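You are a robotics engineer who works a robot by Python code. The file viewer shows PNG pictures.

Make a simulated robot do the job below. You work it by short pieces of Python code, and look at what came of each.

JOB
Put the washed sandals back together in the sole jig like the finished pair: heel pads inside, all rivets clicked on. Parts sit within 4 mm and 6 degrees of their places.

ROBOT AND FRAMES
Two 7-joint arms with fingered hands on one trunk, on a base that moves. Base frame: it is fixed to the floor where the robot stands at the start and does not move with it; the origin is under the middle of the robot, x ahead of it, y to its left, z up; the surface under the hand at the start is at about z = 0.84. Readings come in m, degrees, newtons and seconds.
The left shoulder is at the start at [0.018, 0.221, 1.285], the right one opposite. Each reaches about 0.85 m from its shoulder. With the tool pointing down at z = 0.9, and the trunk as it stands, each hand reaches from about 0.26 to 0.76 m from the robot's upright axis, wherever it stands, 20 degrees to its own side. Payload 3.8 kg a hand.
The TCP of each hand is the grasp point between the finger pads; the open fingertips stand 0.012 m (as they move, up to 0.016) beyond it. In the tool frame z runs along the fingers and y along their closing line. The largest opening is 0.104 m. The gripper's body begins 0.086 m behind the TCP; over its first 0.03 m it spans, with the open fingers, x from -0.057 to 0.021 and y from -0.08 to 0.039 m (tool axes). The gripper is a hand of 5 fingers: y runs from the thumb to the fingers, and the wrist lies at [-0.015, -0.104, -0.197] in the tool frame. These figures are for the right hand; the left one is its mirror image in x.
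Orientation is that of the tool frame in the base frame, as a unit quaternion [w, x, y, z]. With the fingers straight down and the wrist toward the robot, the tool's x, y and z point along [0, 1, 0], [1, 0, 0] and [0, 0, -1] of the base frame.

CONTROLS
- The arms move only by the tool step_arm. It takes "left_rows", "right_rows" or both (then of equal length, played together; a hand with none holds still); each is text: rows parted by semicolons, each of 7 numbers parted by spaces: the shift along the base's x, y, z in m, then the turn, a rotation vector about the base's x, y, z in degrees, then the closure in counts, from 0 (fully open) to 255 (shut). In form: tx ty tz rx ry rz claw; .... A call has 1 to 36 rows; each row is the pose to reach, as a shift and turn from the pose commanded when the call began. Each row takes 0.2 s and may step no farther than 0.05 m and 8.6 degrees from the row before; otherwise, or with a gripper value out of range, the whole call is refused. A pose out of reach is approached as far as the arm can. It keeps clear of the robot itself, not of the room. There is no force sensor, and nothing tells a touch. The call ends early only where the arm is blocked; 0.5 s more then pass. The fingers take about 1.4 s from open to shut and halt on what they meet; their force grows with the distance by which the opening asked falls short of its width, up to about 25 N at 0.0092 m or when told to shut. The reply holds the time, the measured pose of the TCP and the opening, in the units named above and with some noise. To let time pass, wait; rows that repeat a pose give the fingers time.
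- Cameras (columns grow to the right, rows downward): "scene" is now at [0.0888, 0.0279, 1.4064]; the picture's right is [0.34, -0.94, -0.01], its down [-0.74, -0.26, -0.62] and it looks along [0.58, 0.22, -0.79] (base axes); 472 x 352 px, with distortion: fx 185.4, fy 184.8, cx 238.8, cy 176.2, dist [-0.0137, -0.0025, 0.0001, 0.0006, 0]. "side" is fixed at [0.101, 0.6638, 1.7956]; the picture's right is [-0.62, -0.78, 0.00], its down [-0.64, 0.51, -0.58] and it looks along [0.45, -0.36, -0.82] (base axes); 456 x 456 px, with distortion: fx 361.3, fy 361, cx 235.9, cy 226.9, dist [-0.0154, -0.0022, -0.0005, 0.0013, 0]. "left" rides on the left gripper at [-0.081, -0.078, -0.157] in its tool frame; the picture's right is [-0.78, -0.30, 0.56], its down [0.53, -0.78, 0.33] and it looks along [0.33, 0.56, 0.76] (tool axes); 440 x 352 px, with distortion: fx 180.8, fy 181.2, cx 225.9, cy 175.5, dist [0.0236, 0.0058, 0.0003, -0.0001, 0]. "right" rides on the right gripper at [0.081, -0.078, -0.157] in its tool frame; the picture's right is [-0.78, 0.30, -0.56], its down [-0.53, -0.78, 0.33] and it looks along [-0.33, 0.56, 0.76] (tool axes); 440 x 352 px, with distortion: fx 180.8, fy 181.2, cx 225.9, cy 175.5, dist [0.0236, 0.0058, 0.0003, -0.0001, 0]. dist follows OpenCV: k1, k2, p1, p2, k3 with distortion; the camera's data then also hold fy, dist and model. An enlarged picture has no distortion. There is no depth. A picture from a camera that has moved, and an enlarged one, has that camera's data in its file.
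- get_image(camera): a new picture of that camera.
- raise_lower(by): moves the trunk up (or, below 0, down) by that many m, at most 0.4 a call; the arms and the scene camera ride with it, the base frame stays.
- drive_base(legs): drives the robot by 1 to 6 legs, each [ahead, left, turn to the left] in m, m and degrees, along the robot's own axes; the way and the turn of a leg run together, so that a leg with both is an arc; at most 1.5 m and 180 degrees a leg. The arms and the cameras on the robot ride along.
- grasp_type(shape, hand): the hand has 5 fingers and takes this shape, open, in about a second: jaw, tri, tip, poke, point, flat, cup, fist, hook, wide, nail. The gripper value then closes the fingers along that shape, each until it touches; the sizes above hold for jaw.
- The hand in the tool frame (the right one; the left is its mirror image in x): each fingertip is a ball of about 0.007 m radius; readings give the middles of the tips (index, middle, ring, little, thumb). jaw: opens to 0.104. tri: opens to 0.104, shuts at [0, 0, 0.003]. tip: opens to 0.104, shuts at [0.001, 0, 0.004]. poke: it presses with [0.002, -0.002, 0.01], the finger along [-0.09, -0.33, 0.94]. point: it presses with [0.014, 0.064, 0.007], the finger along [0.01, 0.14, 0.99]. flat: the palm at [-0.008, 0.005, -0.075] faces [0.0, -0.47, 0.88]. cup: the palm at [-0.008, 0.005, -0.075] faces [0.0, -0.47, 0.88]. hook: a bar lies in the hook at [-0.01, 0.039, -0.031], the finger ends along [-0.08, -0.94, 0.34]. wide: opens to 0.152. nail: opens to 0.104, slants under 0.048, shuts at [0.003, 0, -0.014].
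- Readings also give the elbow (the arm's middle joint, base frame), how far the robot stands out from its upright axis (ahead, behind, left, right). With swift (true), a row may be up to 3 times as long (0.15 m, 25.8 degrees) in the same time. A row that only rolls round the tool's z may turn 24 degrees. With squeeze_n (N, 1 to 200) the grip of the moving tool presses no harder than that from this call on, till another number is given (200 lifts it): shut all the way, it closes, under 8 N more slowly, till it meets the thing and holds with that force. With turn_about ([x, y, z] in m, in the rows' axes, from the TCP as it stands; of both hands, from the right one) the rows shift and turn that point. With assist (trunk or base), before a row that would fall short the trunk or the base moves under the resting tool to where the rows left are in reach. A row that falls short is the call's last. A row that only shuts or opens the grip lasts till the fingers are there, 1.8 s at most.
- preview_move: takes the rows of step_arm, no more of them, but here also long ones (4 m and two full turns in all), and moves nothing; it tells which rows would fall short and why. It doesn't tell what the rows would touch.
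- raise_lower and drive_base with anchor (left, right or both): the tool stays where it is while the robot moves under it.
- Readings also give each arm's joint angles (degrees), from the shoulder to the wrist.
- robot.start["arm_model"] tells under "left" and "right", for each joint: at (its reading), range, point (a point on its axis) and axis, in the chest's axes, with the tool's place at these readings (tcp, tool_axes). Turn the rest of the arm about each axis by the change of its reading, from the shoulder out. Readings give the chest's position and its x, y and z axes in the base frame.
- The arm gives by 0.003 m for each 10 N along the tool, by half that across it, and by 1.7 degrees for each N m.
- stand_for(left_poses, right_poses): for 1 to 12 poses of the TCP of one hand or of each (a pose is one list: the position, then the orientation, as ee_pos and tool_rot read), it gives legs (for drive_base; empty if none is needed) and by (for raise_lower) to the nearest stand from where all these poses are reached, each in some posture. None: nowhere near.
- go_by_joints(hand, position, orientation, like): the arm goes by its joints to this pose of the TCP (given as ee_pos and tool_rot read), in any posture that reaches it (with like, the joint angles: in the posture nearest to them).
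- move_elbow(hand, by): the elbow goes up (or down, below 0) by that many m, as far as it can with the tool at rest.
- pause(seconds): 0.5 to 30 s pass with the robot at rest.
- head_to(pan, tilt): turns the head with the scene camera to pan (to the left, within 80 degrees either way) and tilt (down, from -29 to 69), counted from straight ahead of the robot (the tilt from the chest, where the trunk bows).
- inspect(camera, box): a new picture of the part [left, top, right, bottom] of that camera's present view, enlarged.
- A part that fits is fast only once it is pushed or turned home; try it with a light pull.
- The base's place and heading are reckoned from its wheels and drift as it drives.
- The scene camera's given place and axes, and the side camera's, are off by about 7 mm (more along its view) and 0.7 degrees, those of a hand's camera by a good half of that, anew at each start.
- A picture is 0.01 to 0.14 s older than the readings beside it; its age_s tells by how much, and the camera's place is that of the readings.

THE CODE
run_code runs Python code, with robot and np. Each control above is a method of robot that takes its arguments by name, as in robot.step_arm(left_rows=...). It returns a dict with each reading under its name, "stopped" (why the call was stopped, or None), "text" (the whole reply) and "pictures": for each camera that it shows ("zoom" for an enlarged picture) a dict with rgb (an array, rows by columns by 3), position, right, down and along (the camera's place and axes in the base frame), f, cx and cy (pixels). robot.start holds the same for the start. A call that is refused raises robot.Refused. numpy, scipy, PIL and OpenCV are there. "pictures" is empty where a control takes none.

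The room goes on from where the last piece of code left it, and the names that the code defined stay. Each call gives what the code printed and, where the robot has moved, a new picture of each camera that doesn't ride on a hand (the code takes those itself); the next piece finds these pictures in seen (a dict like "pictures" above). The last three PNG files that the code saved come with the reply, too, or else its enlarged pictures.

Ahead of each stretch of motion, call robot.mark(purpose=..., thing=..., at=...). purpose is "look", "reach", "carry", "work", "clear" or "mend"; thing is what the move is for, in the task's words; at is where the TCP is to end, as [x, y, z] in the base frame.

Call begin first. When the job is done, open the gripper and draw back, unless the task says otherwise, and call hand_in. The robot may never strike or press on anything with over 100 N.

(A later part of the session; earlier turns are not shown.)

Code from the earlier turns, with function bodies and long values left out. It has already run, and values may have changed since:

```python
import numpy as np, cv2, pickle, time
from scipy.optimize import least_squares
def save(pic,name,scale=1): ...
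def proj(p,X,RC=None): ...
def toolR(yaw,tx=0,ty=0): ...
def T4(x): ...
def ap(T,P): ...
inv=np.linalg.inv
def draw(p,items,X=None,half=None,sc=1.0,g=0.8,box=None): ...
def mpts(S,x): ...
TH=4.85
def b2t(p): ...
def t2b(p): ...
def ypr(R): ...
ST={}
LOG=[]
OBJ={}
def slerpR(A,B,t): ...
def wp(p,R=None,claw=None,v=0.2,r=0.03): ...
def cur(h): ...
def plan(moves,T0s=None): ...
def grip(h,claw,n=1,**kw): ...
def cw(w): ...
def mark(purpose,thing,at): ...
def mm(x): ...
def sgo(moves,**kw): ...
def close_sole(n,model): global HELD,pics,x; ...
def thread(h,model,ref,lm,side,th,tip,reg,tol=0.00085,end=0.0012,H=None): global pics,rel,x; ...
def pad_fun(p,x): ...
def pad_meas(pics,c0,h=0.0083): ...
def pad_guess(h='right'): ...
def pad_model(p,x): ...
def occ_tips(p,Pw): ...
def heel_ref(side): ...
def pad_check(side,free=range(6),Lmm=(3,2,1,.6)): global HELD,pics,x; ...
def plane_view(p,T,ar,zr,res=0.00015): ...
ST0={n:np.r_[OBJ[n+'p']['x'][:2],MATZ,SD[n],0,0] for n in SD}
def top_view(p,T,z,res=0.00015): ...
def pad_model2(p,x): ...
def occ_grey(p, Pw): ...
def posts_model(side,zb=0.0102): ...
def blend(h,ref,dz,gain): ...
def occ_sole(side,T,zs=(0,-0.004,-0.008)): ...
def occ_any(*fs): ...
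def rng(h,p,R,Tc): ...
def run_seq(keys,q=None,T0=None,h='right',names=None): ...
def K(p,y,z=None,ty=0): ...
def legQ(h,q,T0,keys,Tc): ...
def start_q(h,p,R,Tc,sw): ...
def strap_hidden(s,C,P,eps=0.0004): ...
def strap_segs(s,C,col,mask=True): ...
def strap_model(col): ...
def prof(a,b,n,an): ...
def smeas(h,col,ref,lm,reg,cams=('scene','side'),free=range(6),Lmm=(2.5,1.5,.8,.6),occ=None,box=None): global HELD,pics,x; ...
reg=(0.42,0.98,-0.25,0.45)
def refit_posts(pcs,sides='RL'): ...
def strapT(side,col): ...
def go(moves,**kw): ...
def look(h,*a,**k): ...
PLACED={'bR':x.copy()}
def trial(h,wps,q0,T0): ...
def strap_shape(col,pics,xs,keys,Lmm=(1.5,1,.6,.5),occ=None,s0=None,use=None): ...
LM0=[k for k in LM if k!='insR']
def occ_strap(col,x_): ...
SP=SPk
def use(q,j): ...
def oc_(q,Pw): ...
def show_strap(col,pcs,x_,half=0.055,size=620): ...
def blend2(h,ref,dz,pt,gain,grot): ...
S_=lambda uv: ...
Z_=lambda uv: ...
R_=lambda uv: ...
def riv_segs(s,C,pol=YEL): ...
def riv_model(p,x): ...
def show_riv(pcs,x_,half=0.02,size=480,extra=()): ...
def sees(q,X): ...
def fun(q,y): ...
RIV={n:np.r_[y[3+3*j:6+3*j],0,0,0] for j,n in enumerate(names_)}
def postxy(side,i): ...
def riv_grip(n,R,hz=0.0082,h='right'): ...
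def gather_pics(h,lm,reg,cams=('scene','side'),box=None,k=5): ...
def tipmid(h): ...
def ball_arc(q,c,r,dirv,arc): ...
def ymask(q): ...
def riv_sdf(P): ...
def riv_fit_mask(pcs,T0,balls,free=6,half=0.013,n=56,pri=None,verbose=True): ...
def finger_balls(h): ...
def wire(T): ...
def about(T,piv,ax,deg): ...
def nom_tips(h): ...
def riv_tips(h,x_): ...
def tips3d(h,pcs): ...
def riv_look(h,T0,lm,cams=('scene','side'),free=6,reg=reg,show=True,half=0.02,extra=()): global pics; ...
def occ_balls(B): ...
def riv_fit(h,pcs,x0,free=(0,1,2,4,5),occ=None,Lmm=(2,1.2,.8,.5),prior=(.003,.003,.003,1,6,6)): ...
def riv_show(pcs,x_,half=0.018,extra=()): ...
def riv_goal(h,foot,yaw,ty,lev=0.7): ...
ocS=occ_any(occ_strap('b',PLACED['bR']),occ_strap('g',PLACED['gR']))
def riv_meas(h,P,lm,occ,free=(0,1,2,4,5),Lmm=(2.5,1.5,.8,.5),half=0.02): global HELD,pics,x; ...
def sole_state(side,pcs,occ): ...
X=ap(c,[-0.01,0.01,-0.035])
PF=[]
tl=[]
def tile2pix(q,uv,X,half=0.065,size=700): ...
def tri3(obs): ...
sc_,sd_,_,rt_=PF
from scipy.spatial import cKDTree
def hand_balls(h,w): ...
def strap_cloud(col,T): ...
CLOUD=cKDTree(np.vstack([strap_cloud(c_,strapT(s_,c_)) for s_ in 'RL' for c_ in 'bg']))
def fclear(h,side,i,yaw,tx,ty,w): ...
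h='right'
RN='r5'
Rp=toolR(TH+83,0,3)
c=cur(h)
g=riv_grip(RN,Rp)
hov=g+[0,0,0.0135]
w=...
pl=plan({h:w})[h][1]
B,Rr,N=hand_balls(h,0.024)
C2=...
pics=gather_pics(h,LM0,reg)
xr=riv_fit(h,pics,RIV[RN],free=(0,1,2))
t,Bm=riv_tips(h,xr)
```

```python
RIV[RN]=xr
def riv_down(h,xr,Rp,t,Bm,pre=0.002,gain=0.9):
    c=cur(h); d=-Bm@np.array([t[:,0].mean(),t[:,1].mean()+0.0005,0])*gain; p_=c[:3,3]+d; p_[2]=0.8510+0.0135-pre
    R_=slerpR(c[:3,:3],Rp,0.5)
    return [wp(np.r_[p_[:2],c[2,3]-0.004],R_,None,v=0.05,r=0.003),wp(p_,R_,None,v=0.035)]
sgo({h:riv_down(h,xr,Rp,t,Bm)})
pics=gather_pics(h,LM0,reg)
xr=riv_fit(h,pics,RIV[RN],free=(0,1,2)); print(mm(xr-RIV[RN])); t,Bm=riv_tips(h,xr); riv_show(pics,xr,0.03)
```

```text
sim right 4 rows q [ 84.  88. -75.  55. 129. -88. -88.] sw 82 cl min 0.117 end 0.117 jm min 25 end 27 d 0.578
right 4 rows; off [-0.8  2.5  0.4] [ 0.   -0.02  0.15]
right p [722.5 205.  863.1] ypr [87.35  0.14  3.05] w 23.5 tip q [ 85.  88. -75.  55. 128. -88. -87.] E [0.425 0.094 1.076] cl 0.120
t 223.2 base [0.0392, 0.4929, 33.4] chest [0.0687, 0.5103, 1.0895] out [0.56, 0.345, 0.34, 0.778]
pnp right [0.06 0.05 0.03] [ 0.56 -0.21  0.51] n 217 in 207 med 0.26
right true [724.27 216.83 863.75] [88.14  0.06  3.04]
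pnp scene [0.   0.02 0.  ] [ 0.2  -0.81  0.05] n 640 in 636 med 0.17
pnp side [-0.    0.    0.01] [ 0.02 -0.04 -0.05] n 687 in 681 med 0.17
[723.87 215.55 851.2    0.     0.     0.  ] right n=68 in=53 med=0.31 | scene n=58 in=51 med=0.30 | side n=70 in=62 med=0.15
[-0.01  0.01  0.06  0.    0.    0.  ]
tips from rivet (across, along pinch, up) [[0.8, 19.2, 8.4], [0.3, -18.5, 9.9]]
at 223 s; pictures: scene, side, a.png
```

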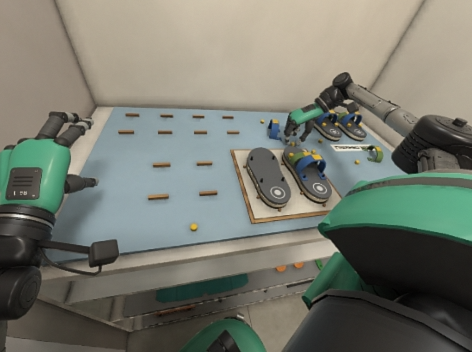

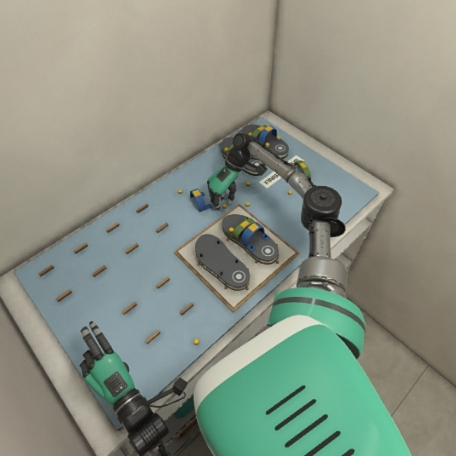

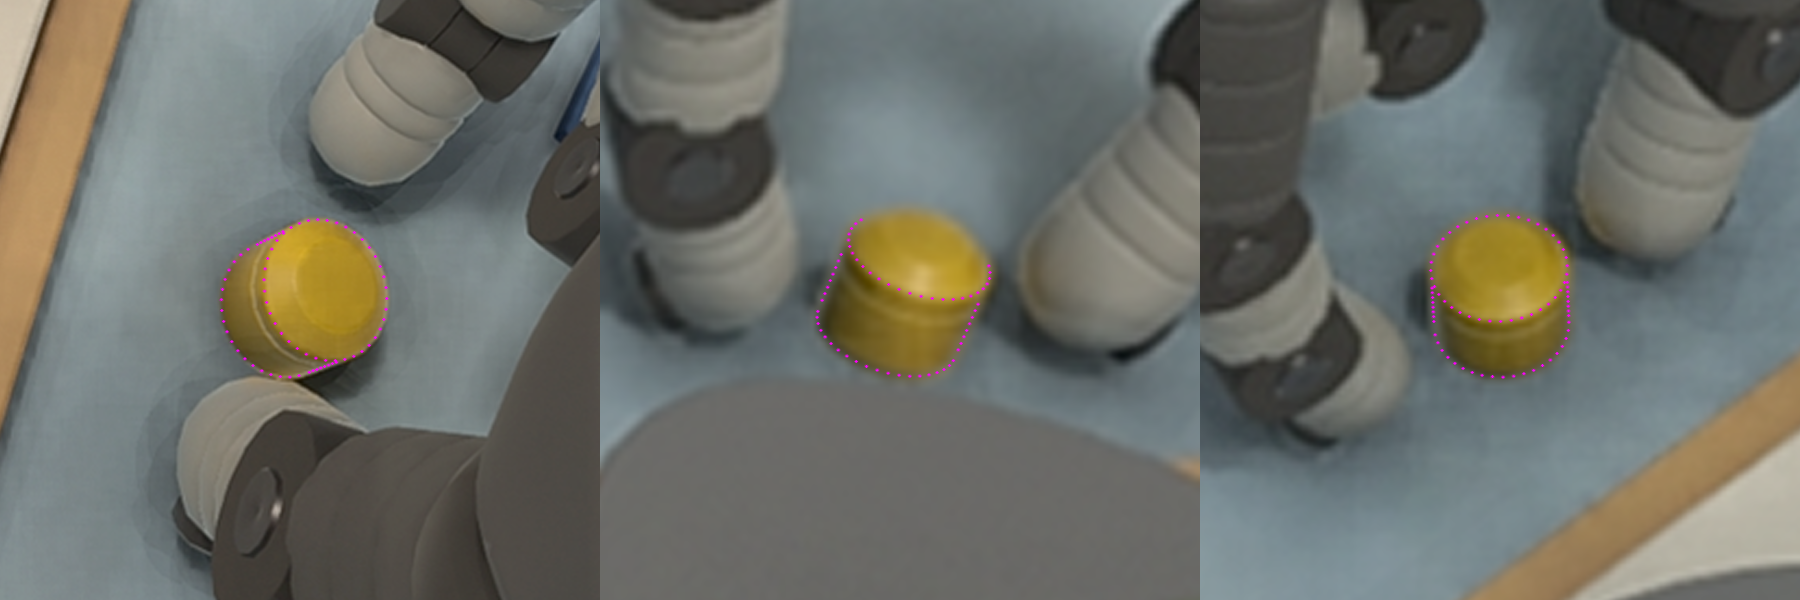

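```python
grip(h,255,squeeze_n=4)
pics=gather_pics(h,LM0,reg)
x=riv_fit(h,pics,xr); print(mm(x-xr)); t,Bm=riv_tips(h,x); riv_show(pics,x,0.025)
```

```text
right w 10.1 [[0.4, 9.8, 4.0], [-7.8, -2.0, -51.5], [-24.7, -6.6, -59.4], [-36.1, -7.9, -65.1], [0.3, -14.7, 2.4]]
pnp right [0.05 0.05 0.03] [ 0.51 -0.23  0.47] n 217 in 207 med 0.23
right true [724.35 216.58 863.61] [88.08  0.08  3.02]
pnp scene [0.01 0.02 0.01] [ 0.23 -0.77 -0.03] n 642 in 636 med 0.16
pnp side [-0.    0.    0.01] [ 0.02 -0.04 -0.05] n 687 in 679 med 0.17
[724.7  215.18 850.8    0.     1.14  -0.85] right n=38 in=26 med=0.37 | scene n=36 in=36 med=0.36 | side n=40 in=39 med=0.32
[ 0.83 -0.37 -0.4   0.    1.14 -0.85]
tips from rivet (across, along pinch, up) [[1.5, 11.2, 8.6], [1.0, -13.3, 10.2]]
at 225 s; pictures: scene, side, a.png
```

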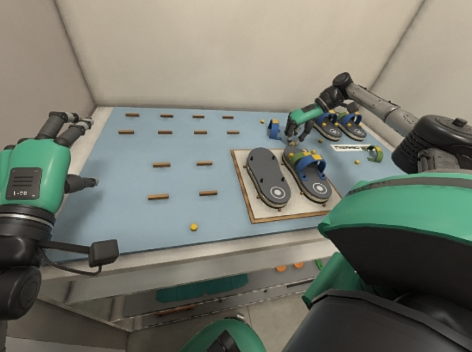

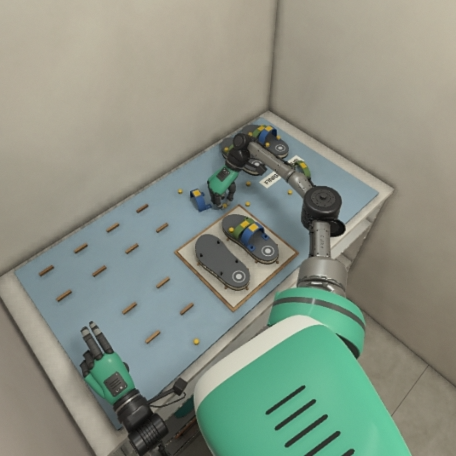

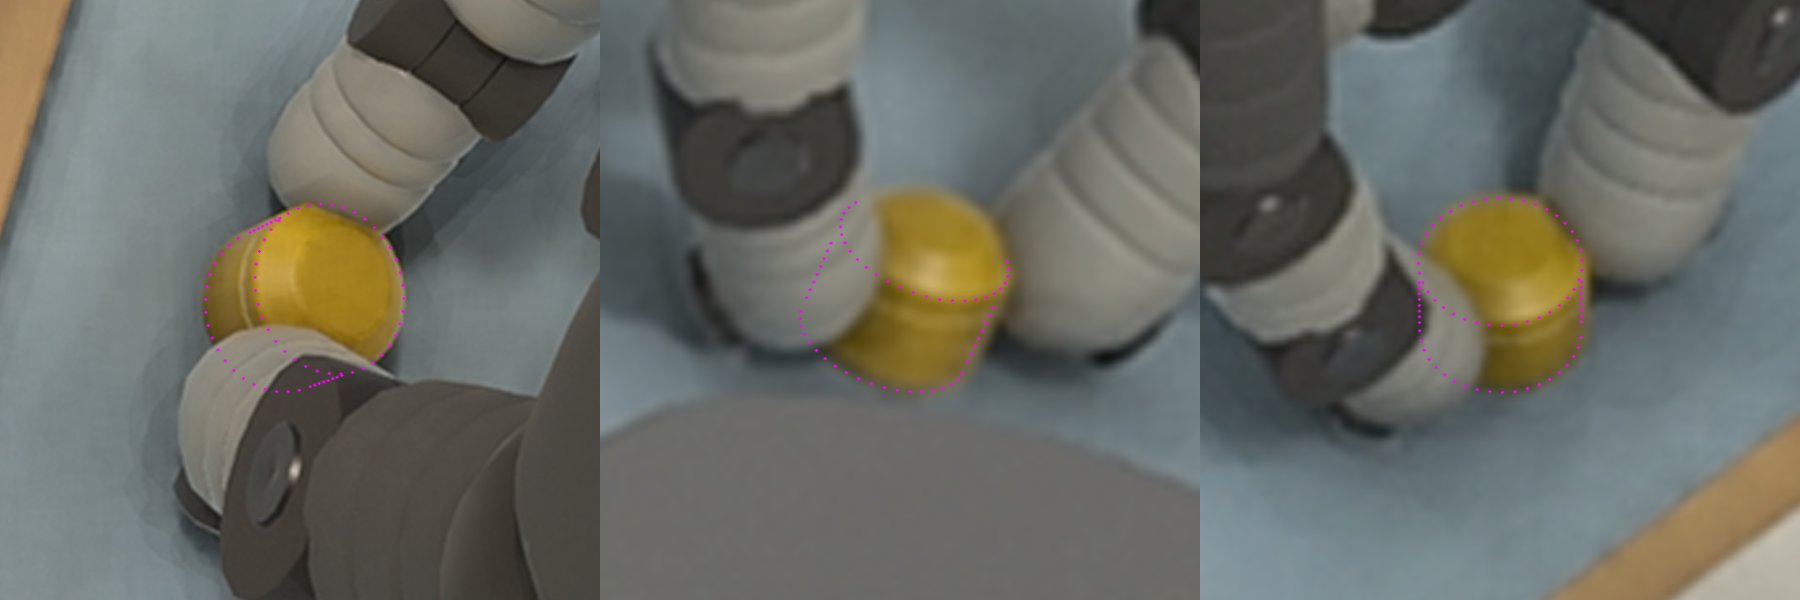

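```python
HELD=inv(cur(h))@T4(x); SIDE,PI,YAW,TY='R',3,TH+83,3; P=postxy(SIDE,PI); c=cur(h)
p1,R1=riv_goal(h,P+[0,0,0.015],YAW,TY)
w=[wp(c[:3,3]+[0,0,0.05],None,None,v=0.1,r=0.025),wp(p1+t2b([0.03,0,0.012]),R1,None,v=0.15,r=0.015),wp(p1,R1,None,v=0.07)]
pl=plan({h:w})[h][1]; B,Rr,N=hand_balls(h,0.012)
print([round(float((C2.query(B@r[1].T+r[0])[0]-Rr).min()*1000),1) for r in pl]); print((b2t([r[0] for r in pl])*1000).round().tolist())
mark('carry','rivet',riv_goal(h,P,YAW,TY)[0])
sgo({h:w})
b=riv_meas(h,P,LM0,ocS)
```

```text
[17.0, 23.3, 36.3, 55.7, 72.3, 47.6, 29.9, 17.4, 8.0, 5.8]
[[740.0, 155.0, 867.0], [740.0, 155.0, 881.0], [739.0, 155.0, 900.0], [724.0, 155.0, 915.0], [699.0, 155.0, 921.0], [673.0, 156.0, 925.0], [655.0, 156.0, 924.0], [643.0, 156.0, 920.0], [633.0, 156.0, 916.0], [631.0, 156.0, 915.0]]
sim right 10 rows q [ 88. 113. -77.  89. 132. -85. -77.] sw 83 cl min 0.121 end 0.172 jm min 22 end 30 d 0.485
right 10 rows; off [ 1.8 -1.6  0.5] [ 0.07  0.23 -0.11]
right p [615.7 196.9 915.4] ypr [86.94  0.89  3.82] w 7.6 tip q [ 91. 112. -78.  88. 130. -87. -77.] E [0.312 0.042 1.104] cl 0.171
t 227.0 base [0.0392, 0.4929, 33.4] chest [0.068, 0.5097, 1.0881] out [0.56, 0.345, 0.34, 0.723]
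pnp right [ 0.01  0.   -0.  ] [-0.18  0.49 -0.67] n 419 in 379 med 0.43
right true [616.82 207.83 914.69] [87.73  0.88  3.82]
pnp scene [0.01 0.03 0.  ] [ 0.21 -0.73  0.  ] n 610 in 607 med 0.18
pnp side [-0.01 -0.01  0.01] [ 0.04 -0.32 -0.11] n 585 in 579 med 0.16
[617.18 206.66 900.96  -0.32   3.58   0.01] right n=37 in=34 med=0.19 | scene n=18 in=16 med=0.60 | side n=33 in=30 med=0.50
[616.55 207.2  901.58  -0.32   3.58   0.01] scene n=19 in=17 med=0.50 | side n=36 in=23 med=0.28
fixed cams differ [-0.58  0.59  0.62]
in hand change [-0.12  0.68 -0.63  0.    3.21  0.04]
foot from seat (u,v,z) [ 0.89 -0.36 13.61] axis [-0.3 -3.6]
at 227 s; pictures: scene, side, a.png
```

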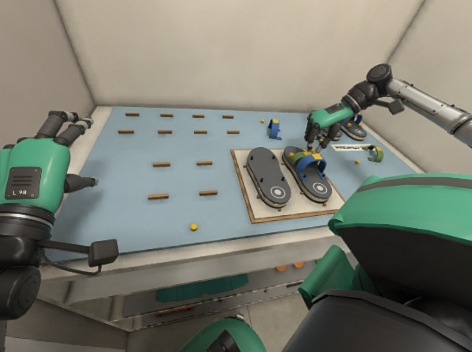

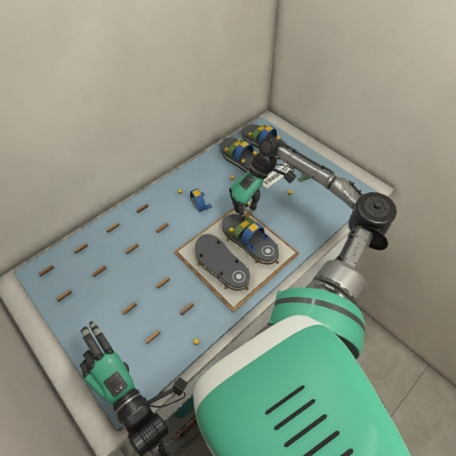

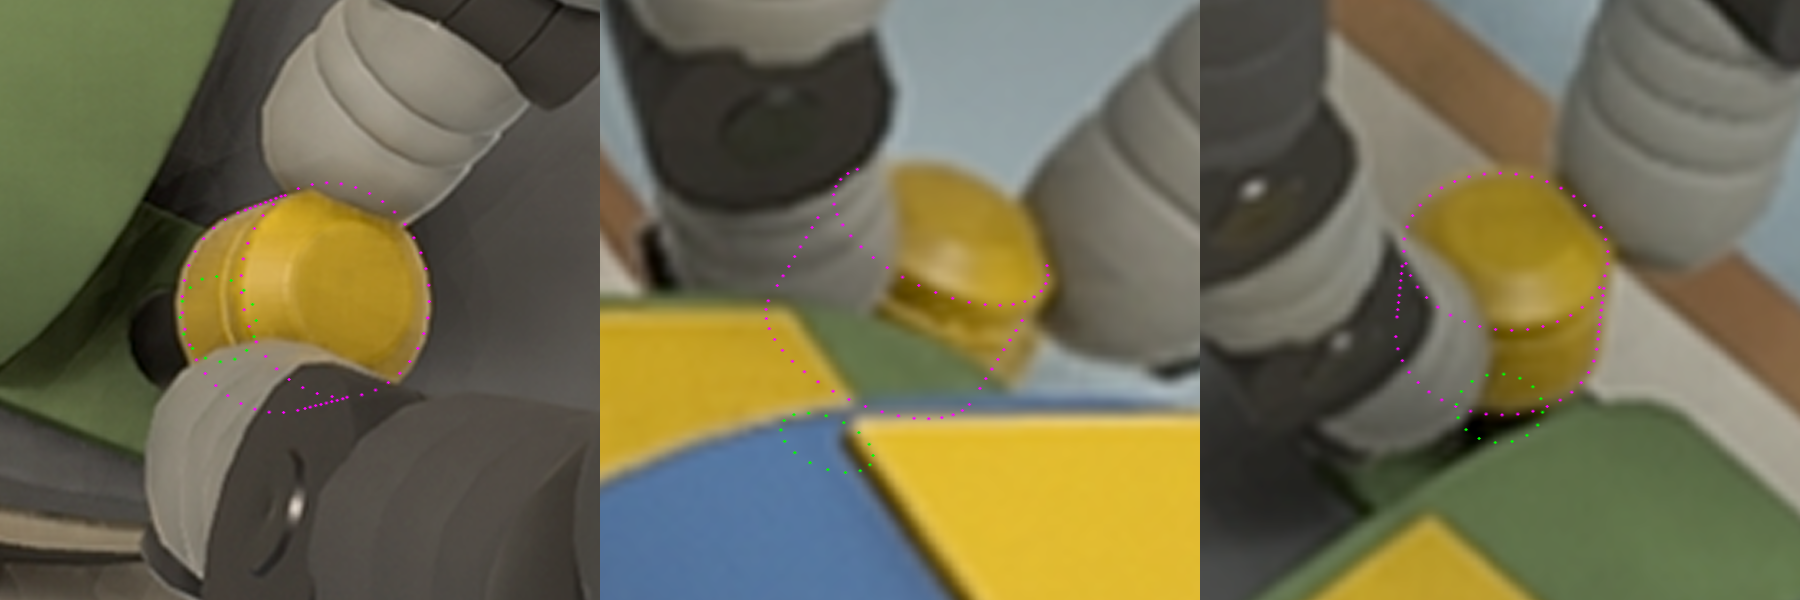

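```python
print((np.array(ST['right_fingertips'])*1000).round(1).tolist())
t,Bm=riv_tips(h,x)
X=ap(T4(x),[0,0,0.005]); tl=[]
for q in pics:
    h_=0.016*q['f']/np.linalg.norm(q['Cc']-X); tl.append(cv2.resize(draw(q,[],X=X,half=h_,sc=320/h_,g=0.9),(640,640)))
save(np.hstack(tl),'a.png')
print([e['right_grip_width'] for e in LOG[-22:]])
```

```text
[[0.4, 9.8, 4.0], [-7.6, -2.9, -54.9], [-24.5, -5.3, -61.9], [-36.7, -5.8, -67.6], [0.3, -14.7, 2.4]]
tips from rivet (across, along pinch, up) [[1.3, 10.6, 9.1], [0.8, -13.8, 11.0]]
[0.0338, 0.0108, 0.0116, 0.0099, 0.0285, 0.0214, 0.0215, 0.0058, 0.0028, 0.0034, 0.0034, 0.0034, 0.0022, 0.003, 0.0021, 0.0034, 0.0035, 0.0243, 0.0235, 0.0235, 0.0101, 0.0076]
at 227 s; pictures: a.png
```

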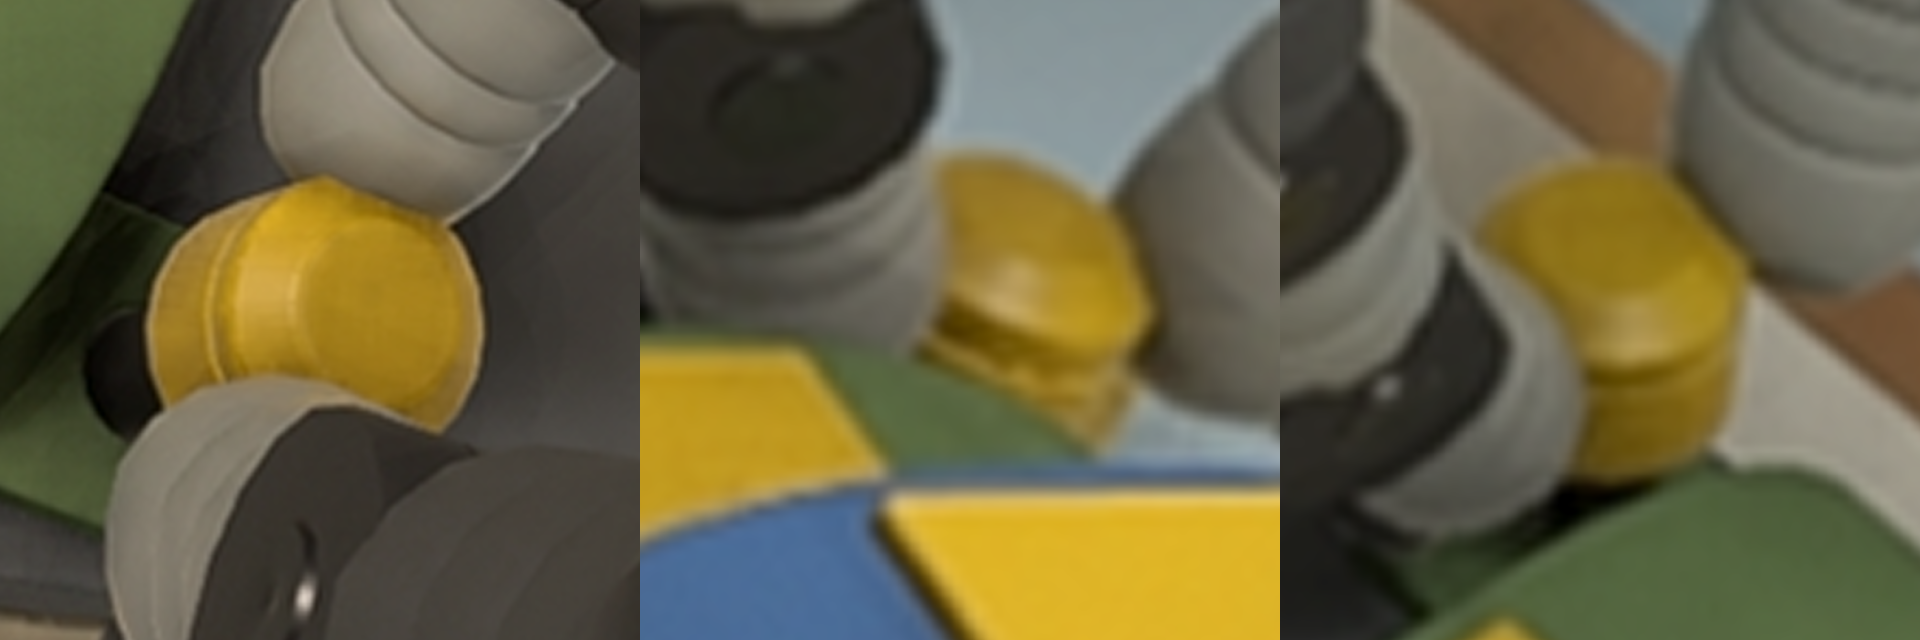

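```python
def show_post(pcs,side,i,half=0.012,size=480):
    P_=postxy(side,i); out=[]
    for q in pcs:
        X=P_+[0,0,0.004]; h_=half*q['f']/np.linalg.norm(q['Cc']-X); S=posts_model(side,0.0175)(q,OBJ['out'+side]['x']); n=len(S)//4
        out.append(cv2.resize(draw(q,[(mpts(S[i*n:(i+1)*n],OBJ['out'+side]['x']),(0,255,0))],X=X,half=h_,sc=size/2/h_,g=0.5),(size,size)))
    return np.hstack(out)
save(np.vstack([show_post([PF[3],PF[1],pics[0],pics[2]],'R',3),show_post([PF[3],pics[0],pics[1],pics[2]],'R',0)]),'a.png')
```

```text
at 227 s; pictures: a.png
```

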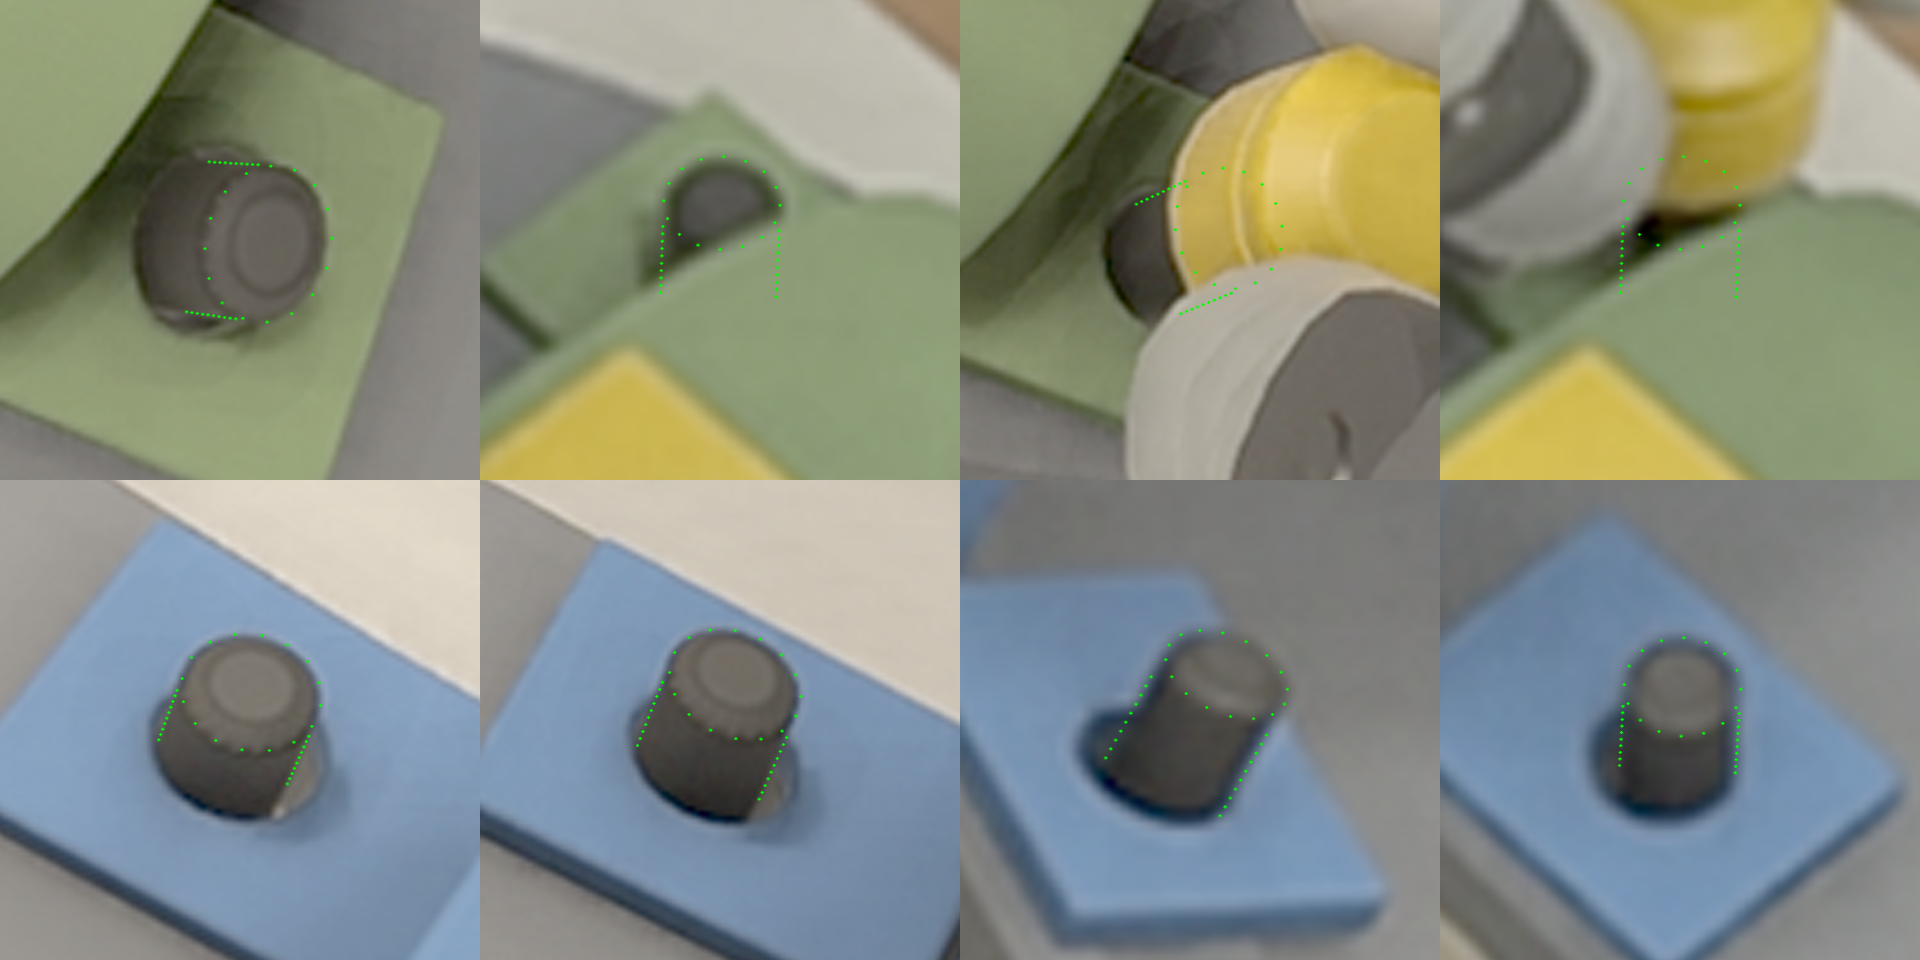

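```python
def riv_step(h,P,b,z,gain,yaw,ty,v=0.03,lev=0.7,rot=True):
    foot=P+[b[0]*(1-gain),b[1]*(1-gain),z]; c=cur(h)
    if rot: p_,R_=riv_goal(h,foot,yaw,ty,lev)
    else: R_=c[:3,:3]; p_=foot-R_@HELD[:3,3]
    return [wp(p_,R_,None,v=v)]
sgo({h:riv_step(h,P,b,0.0102,0.8,YAW,TY)})
b=riv_meas(h,P,LM0,ocS)
```

```text
sim right 2 rows q [ 90. 112. -77.  90. 128. -86. -75.] sw 81 cl min 0.171 end 0.172 jm min 29 end 29 d 0.482
right 2 rows; off [-0.8 -1.1 -2.3] [-0.32 -0.26 -0.09]
right p [614.1 196.6 909.6] ypr [86.87  3.44  3.2 ] w 6.9 tip q [ 90. 113. -77.  90. 128. -86. -75.] E [0.311 0.041 1.103] cl 0.173
t 227.9 base [0.0391, 0.4929, 33.4] chest [0.068, 0.5097, 1.0881] out [0.56, 0.345, 0.34, 0.713]
pnp right [0.1  0.1  0.05] [0.87 0.95 1.22] n 418 in 376 med 0.36
right true [616.33 208.34 911.07] [87.63  3.29  3.18]
pnp scene [0.01 0.03 0.  ] [ 0.17 -0.69  0.03] n 607 in 603 med 0.18
pnp side [-0.01 -0.01  0.01] [ 0.06 -0.32 -0.09] n 593 in 586 med 0.16
[616.96 206.74 897.12  -0.33  -0.5   -1.44] right n=38 in=32 med=0.33 | scene n=5 in=5 med=0.03 | side n=29 in=19 med=0.26
[616.92 206.74 897.08  -0.33  -0.5   -1.44] scene n=5 in=5 med=0.09 | side n=29 in=19 med=0.19
fixed cams differ [-0.04  0.   -0.04]
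in hand change [ 0.44 -0.13 -0.6   0.   -1.65 -0.9 ]
foot from seat (u,v,z) [ 0.96 -0.55  9.44] axis [-1.4  0.6]
at 228 s; pictures: scene, side, a.png
```

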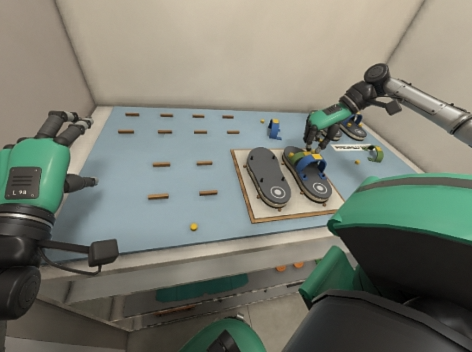

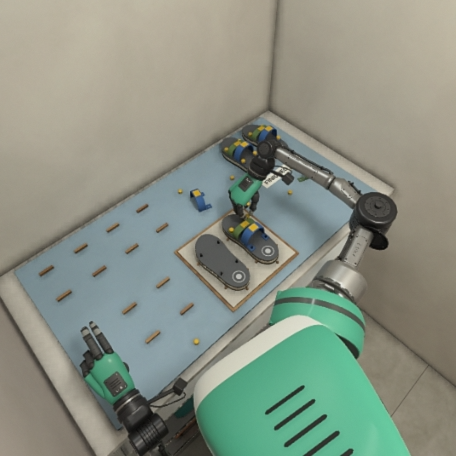

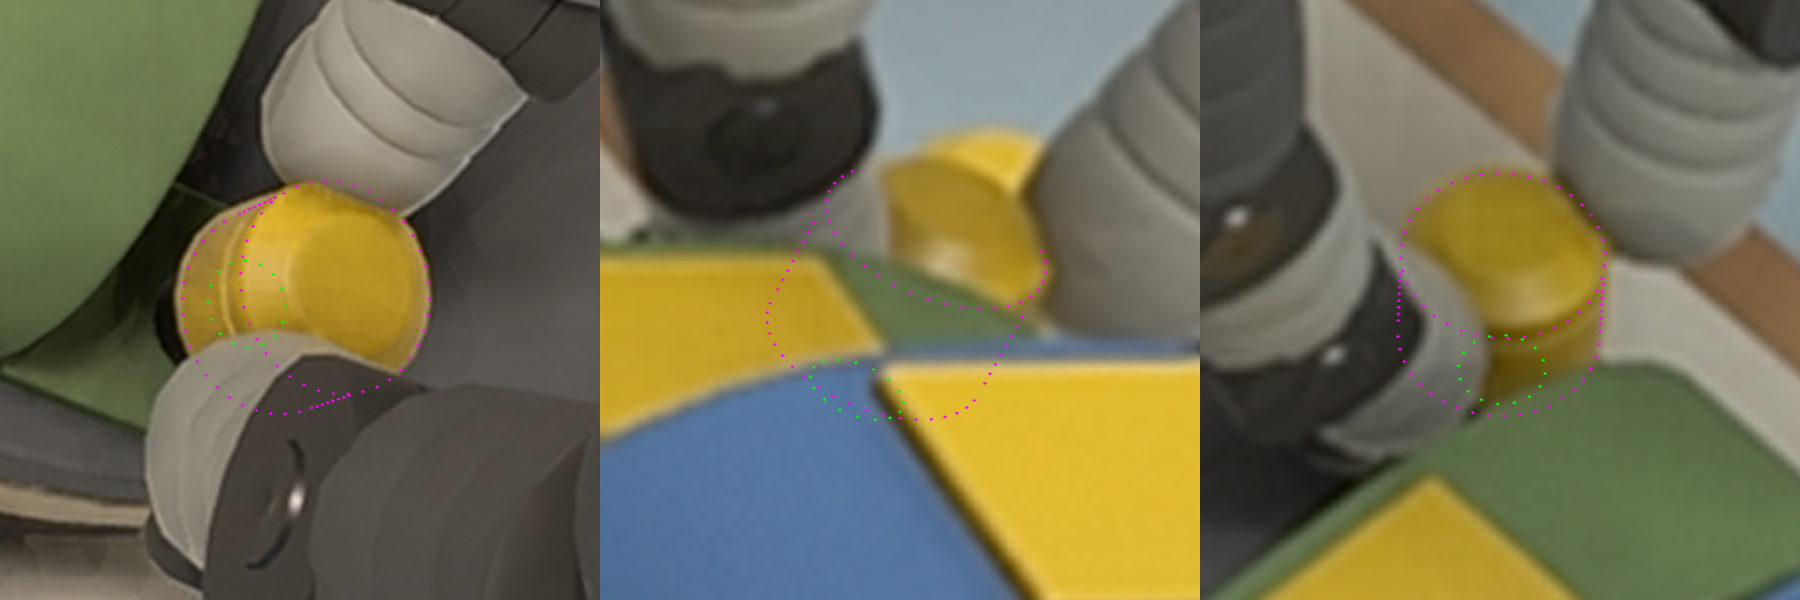

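```python
c=cur(h); d=t2b([-0.0006,0.0004,0])
sgo({h:[wp(c[:3,3]+d+[0,0,-0.0015],None,None,v=0.02,r=0.001),wp(c[:3,3]+d+[0,0,-0.0055],None,None,v=0.02)]})
b=riv_meas(h,P,LM0,ocS); t,Bm=riv_tips(h,x)
```

```text
sim right 3 rows q [ 90. 113. -78.  90. 128. -85. -76.] sw 82 cl min 0.167 end 0.167 jm min 30 end 30 d 0.480
right 3 rows; off [0.3 3.2 2.9] [ 0.13 -0.13  0.06]
right p [613.8 200.2 907.1] ypr [86.92  3.3   3.07] w 6.2 tip q [ 90. 113. -78.  90. 128. -85. -76.] E [0.311 0.041 1.103] cl 0.170
t 228.5 base [0.0392, 0.4929, 33.4] chest [0.0676, 0.5099, 1.0882] out [0.56, 0.345, 0.34, 0.711]
pnp right [0.01 0.02 0.08] [ 0.91 -0.18  0.44] n 416 in 370 med 0.38
right true [615.94 210.42 907.53] [87.66  3.26  3.1 ]
pnp scene [-0.01  0.02 -0.  ] [ 0.28 -0.94  0.17] n 608 in 602 med 0.19
pnp side [-0.01 -0.01  0.01] [ 0.04 -0.27 -0.11] n 602 in 594 med 0.16
[616.83 208.64 894.68  -0.31  -6.66   0.24] right n=36 in=34 med=0.21 | scene n=3 in=3 med=0.30 | side n=26 in=17 med=0.23
[616.94 208.51 894.5   -0.31  -6.66   0.24] scene n=3 in=3 med=0.21 | side n=26 in=17 med=0.23
fixed cams differ [ 0.1  -0.14 -0.18]
in hand change [ 0.32 -0.25  1.03  0.   -6.19  1.76]
foot from seat (u,v,z) [1.06 1.28 6.93] axis [0.8 6.6]
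tips from rivet (across, along pinch, up) [[2.1, 12.4, 8.2], [1.7, -11.8, 11.0]]
at 229 s; pictures: scene, side, a.png
```

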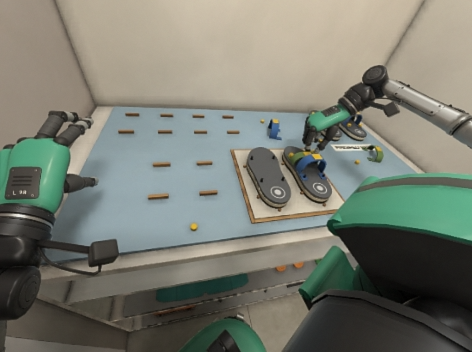

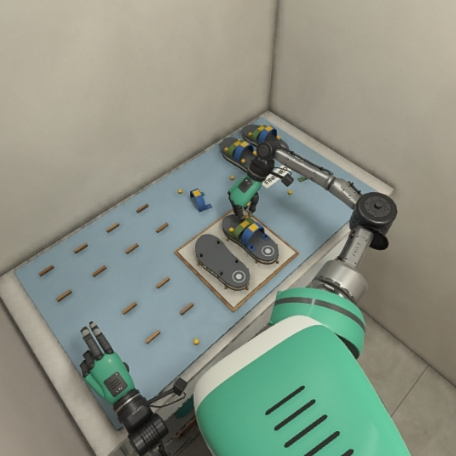

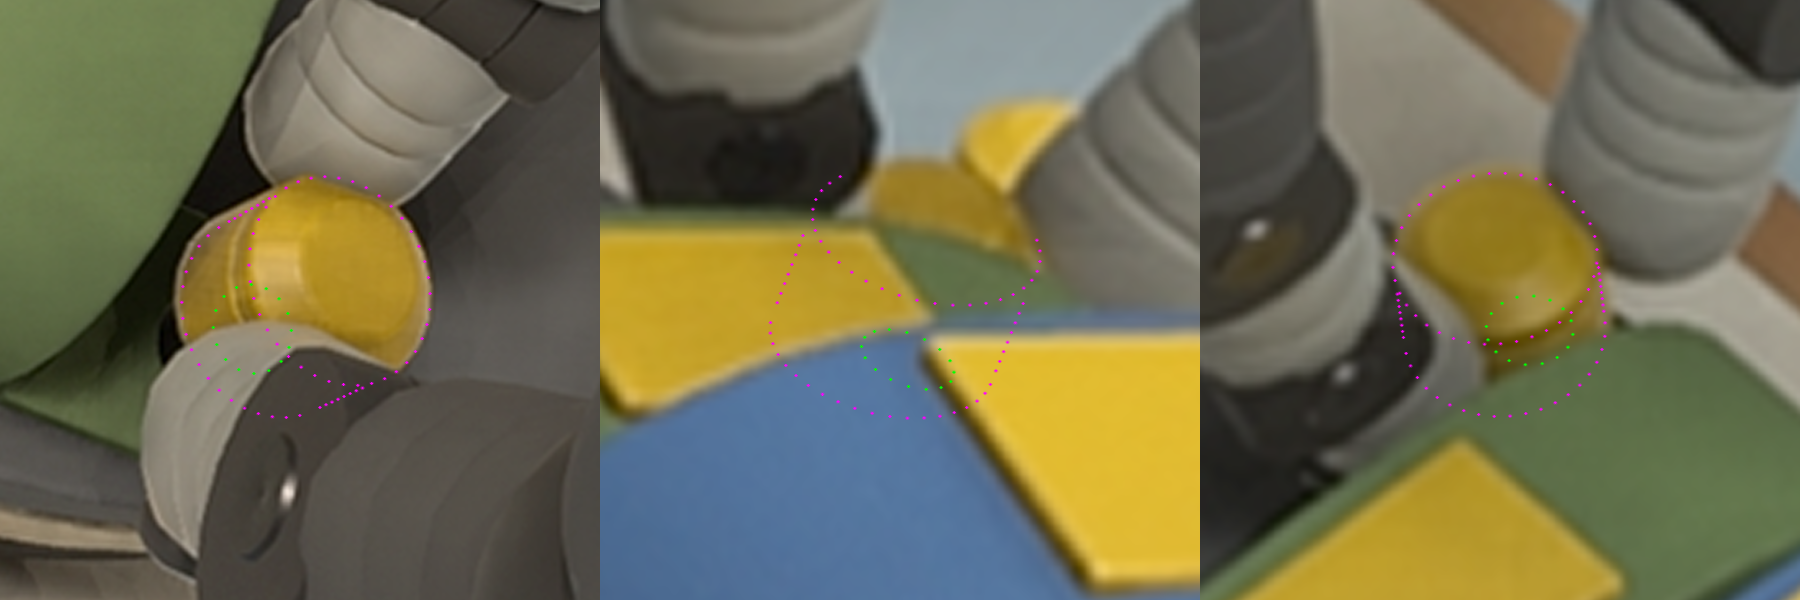

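```python
c=cur(h); d=t2b([-0.0007,-0.0016,0.0])
sgo({h:[wp(c[:3,3]+d,None,None,v=0.02)]})
b=riv_meas(h,P,LM0,ocS); t,Bm=riv_tips(h,x)
```

```text
sim right 2 rows q [ 90. 113. -78.  90. 128. -85. -76.] sw 82 cl min 0.169 end 0.169 jm min 30 end 30 d 0.480
right 2 rows; off [-0.6 -2.3 -1.4] [ 0.03  0.16 -0.06]
right p [612.6 196.3 905.7] ypr [86.86  3.28  3.24] w 6.2 tip q [ 90. 113. -78.  91. 128. -85. -76.] E [0.309 0.043 1.107] cl 0.168
t 229.2 base [0.0392, 0.4929, 33.4] chest [0.0682, 0.5097, 1.0881] out [0.56, 0.345, 0.34, 0.713]
pnp right [ 0.04  0.04 -0.  ] [ 0.07  0.86 -0.09] n 418 in 382 med 0.40
right true [614.   207.66 905.69] [87.67  3.23  3.22]
pnp scene [0.01 0.03 0.  ] [ 0.22 -0.8  -0.01] n 606 in 602 med 0.18
pnp side [-0.01 -0.01  0.01] [ 0.03 -0.26 -0.11] n 604 in 598 med 0.17
[615.62 206.41 892.02  -0.29  -5.3   -5.08] right n=34 in=30 med=0.29 | side n=14 in=13 med=0.19
[615.71 206.42 892.06  -0.29  -5.3   -5.08] side n=14 in=14 med=0.06
fixed cams differ [0.1  0.01 0.03]
in hand change [ 0.74  0.59 -0.71  0.    1.33 -5.44]
foot from seat (u,v,z) [-0.34 -0.77  4.38] axis [-4.6  5.7]
tips from rivet (across, along pinch, up) [[2.8, 11.7, 8.9], [2.4, -12.0, 11.7]]
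at 229 s; pictures: scene, side, a.png
```

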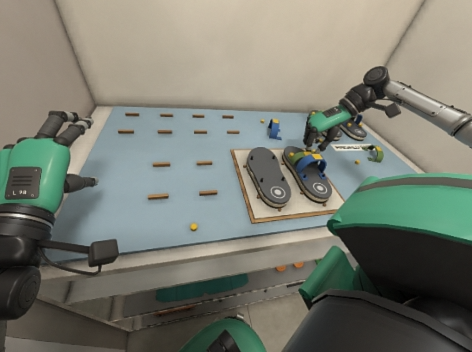

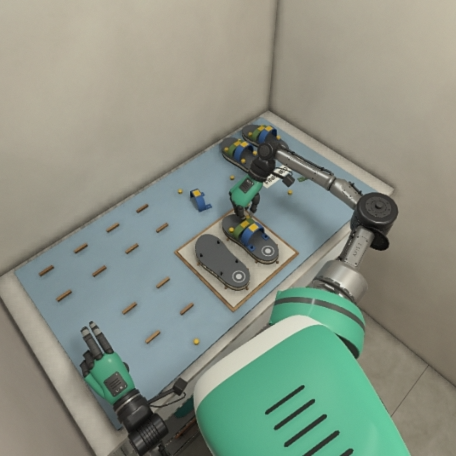

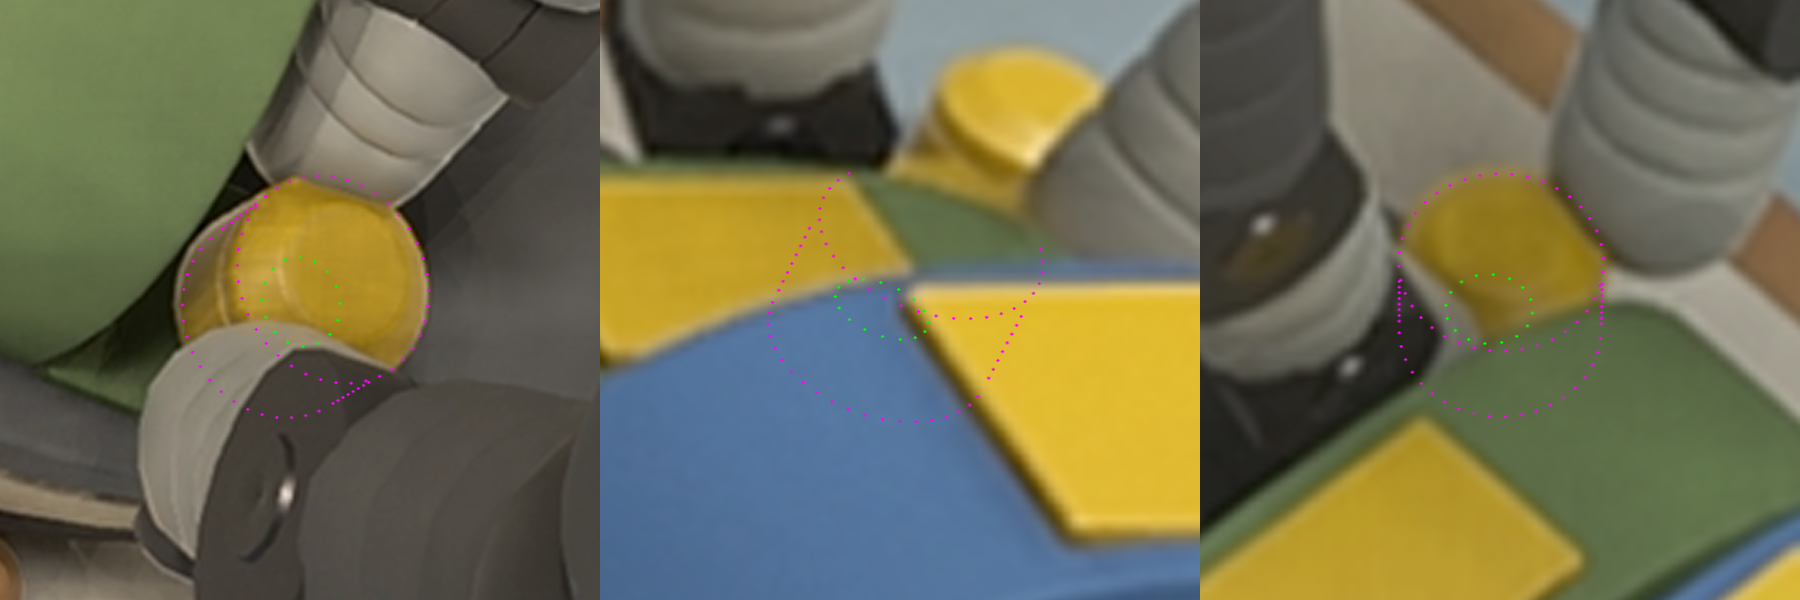

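```python
c=cur(h); mark('work','rivet',c[:3,3]+[0,0,-0.007])
sgo({h:[wp(c[:3,3]+t2b([0.0008,0.0003,-0.0072]),None,None,v=0.02)]},squeeze_n=8)
b=riv_meas(h,P,LM0,ocS); t,Bm=riv_tips(h,x)
```

```text
sim right 4 rows q [ 90. 113. -79.  91. 128. -84. -77.] sw 83 cl min 0.160 end 0.160 jm min 31 end 31 d 0.479
right 4 rows; off [-0.3  1.   1.4] [ 0.03 -0.1   0.15]
right p [613.1 197.7 899.8] ypr [87.01  3.25  3.14] w 5.2 tip q [ 90. 113. -79.  90. 128. -84. -76.] E [0.313 0.042 1.105] cl 0.163
t 230.3 base [0.0391, 0.4929, 33.4] chest [0.0675, 0.5099, 1.0882] out [0.56, 0.345, 0.34, 0.713]
pnp right [-0.02  0.07  0.12] [0.3  0.41 0.79] n 412 in 368 med 0.39
right true [614.82 208.41 900.7 ] [87.68  3.19  3.15]
pnp scene [-0.01  0.02 -0.  ] [ 0.23 -0.89  0.18] n 605 in 598 med 0.20
pnp side [-0.   -0.01  0.01] [ 0.01 -0.23 -0.12] n 611 in 604 med 0.17
[616.46 206.68 887.74  -0.29  -5.1   -3.71] right n=31 in=20 med=0.42 | side n=10 in=10 med=0.09
[616.51 206.71 887.73  -0.29  -5.1   -3.71] side n=10 in=10 med=0.07
fixed cams differ [ 0.05  0.02 -0.01]
in hand change [-0.02 -0.48  0.68  0.    0.16  1.44]
foot from seat (u,v,z) [ 0.5  -0.56  0.07] axis [-3.2  5.4]
tips from rivet (across, along pinch, up) [[2.9, 10.9, 8.3], [2.4, -11.6, 11.0]]
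at 230 s; pictures: scene, side, a.png
```

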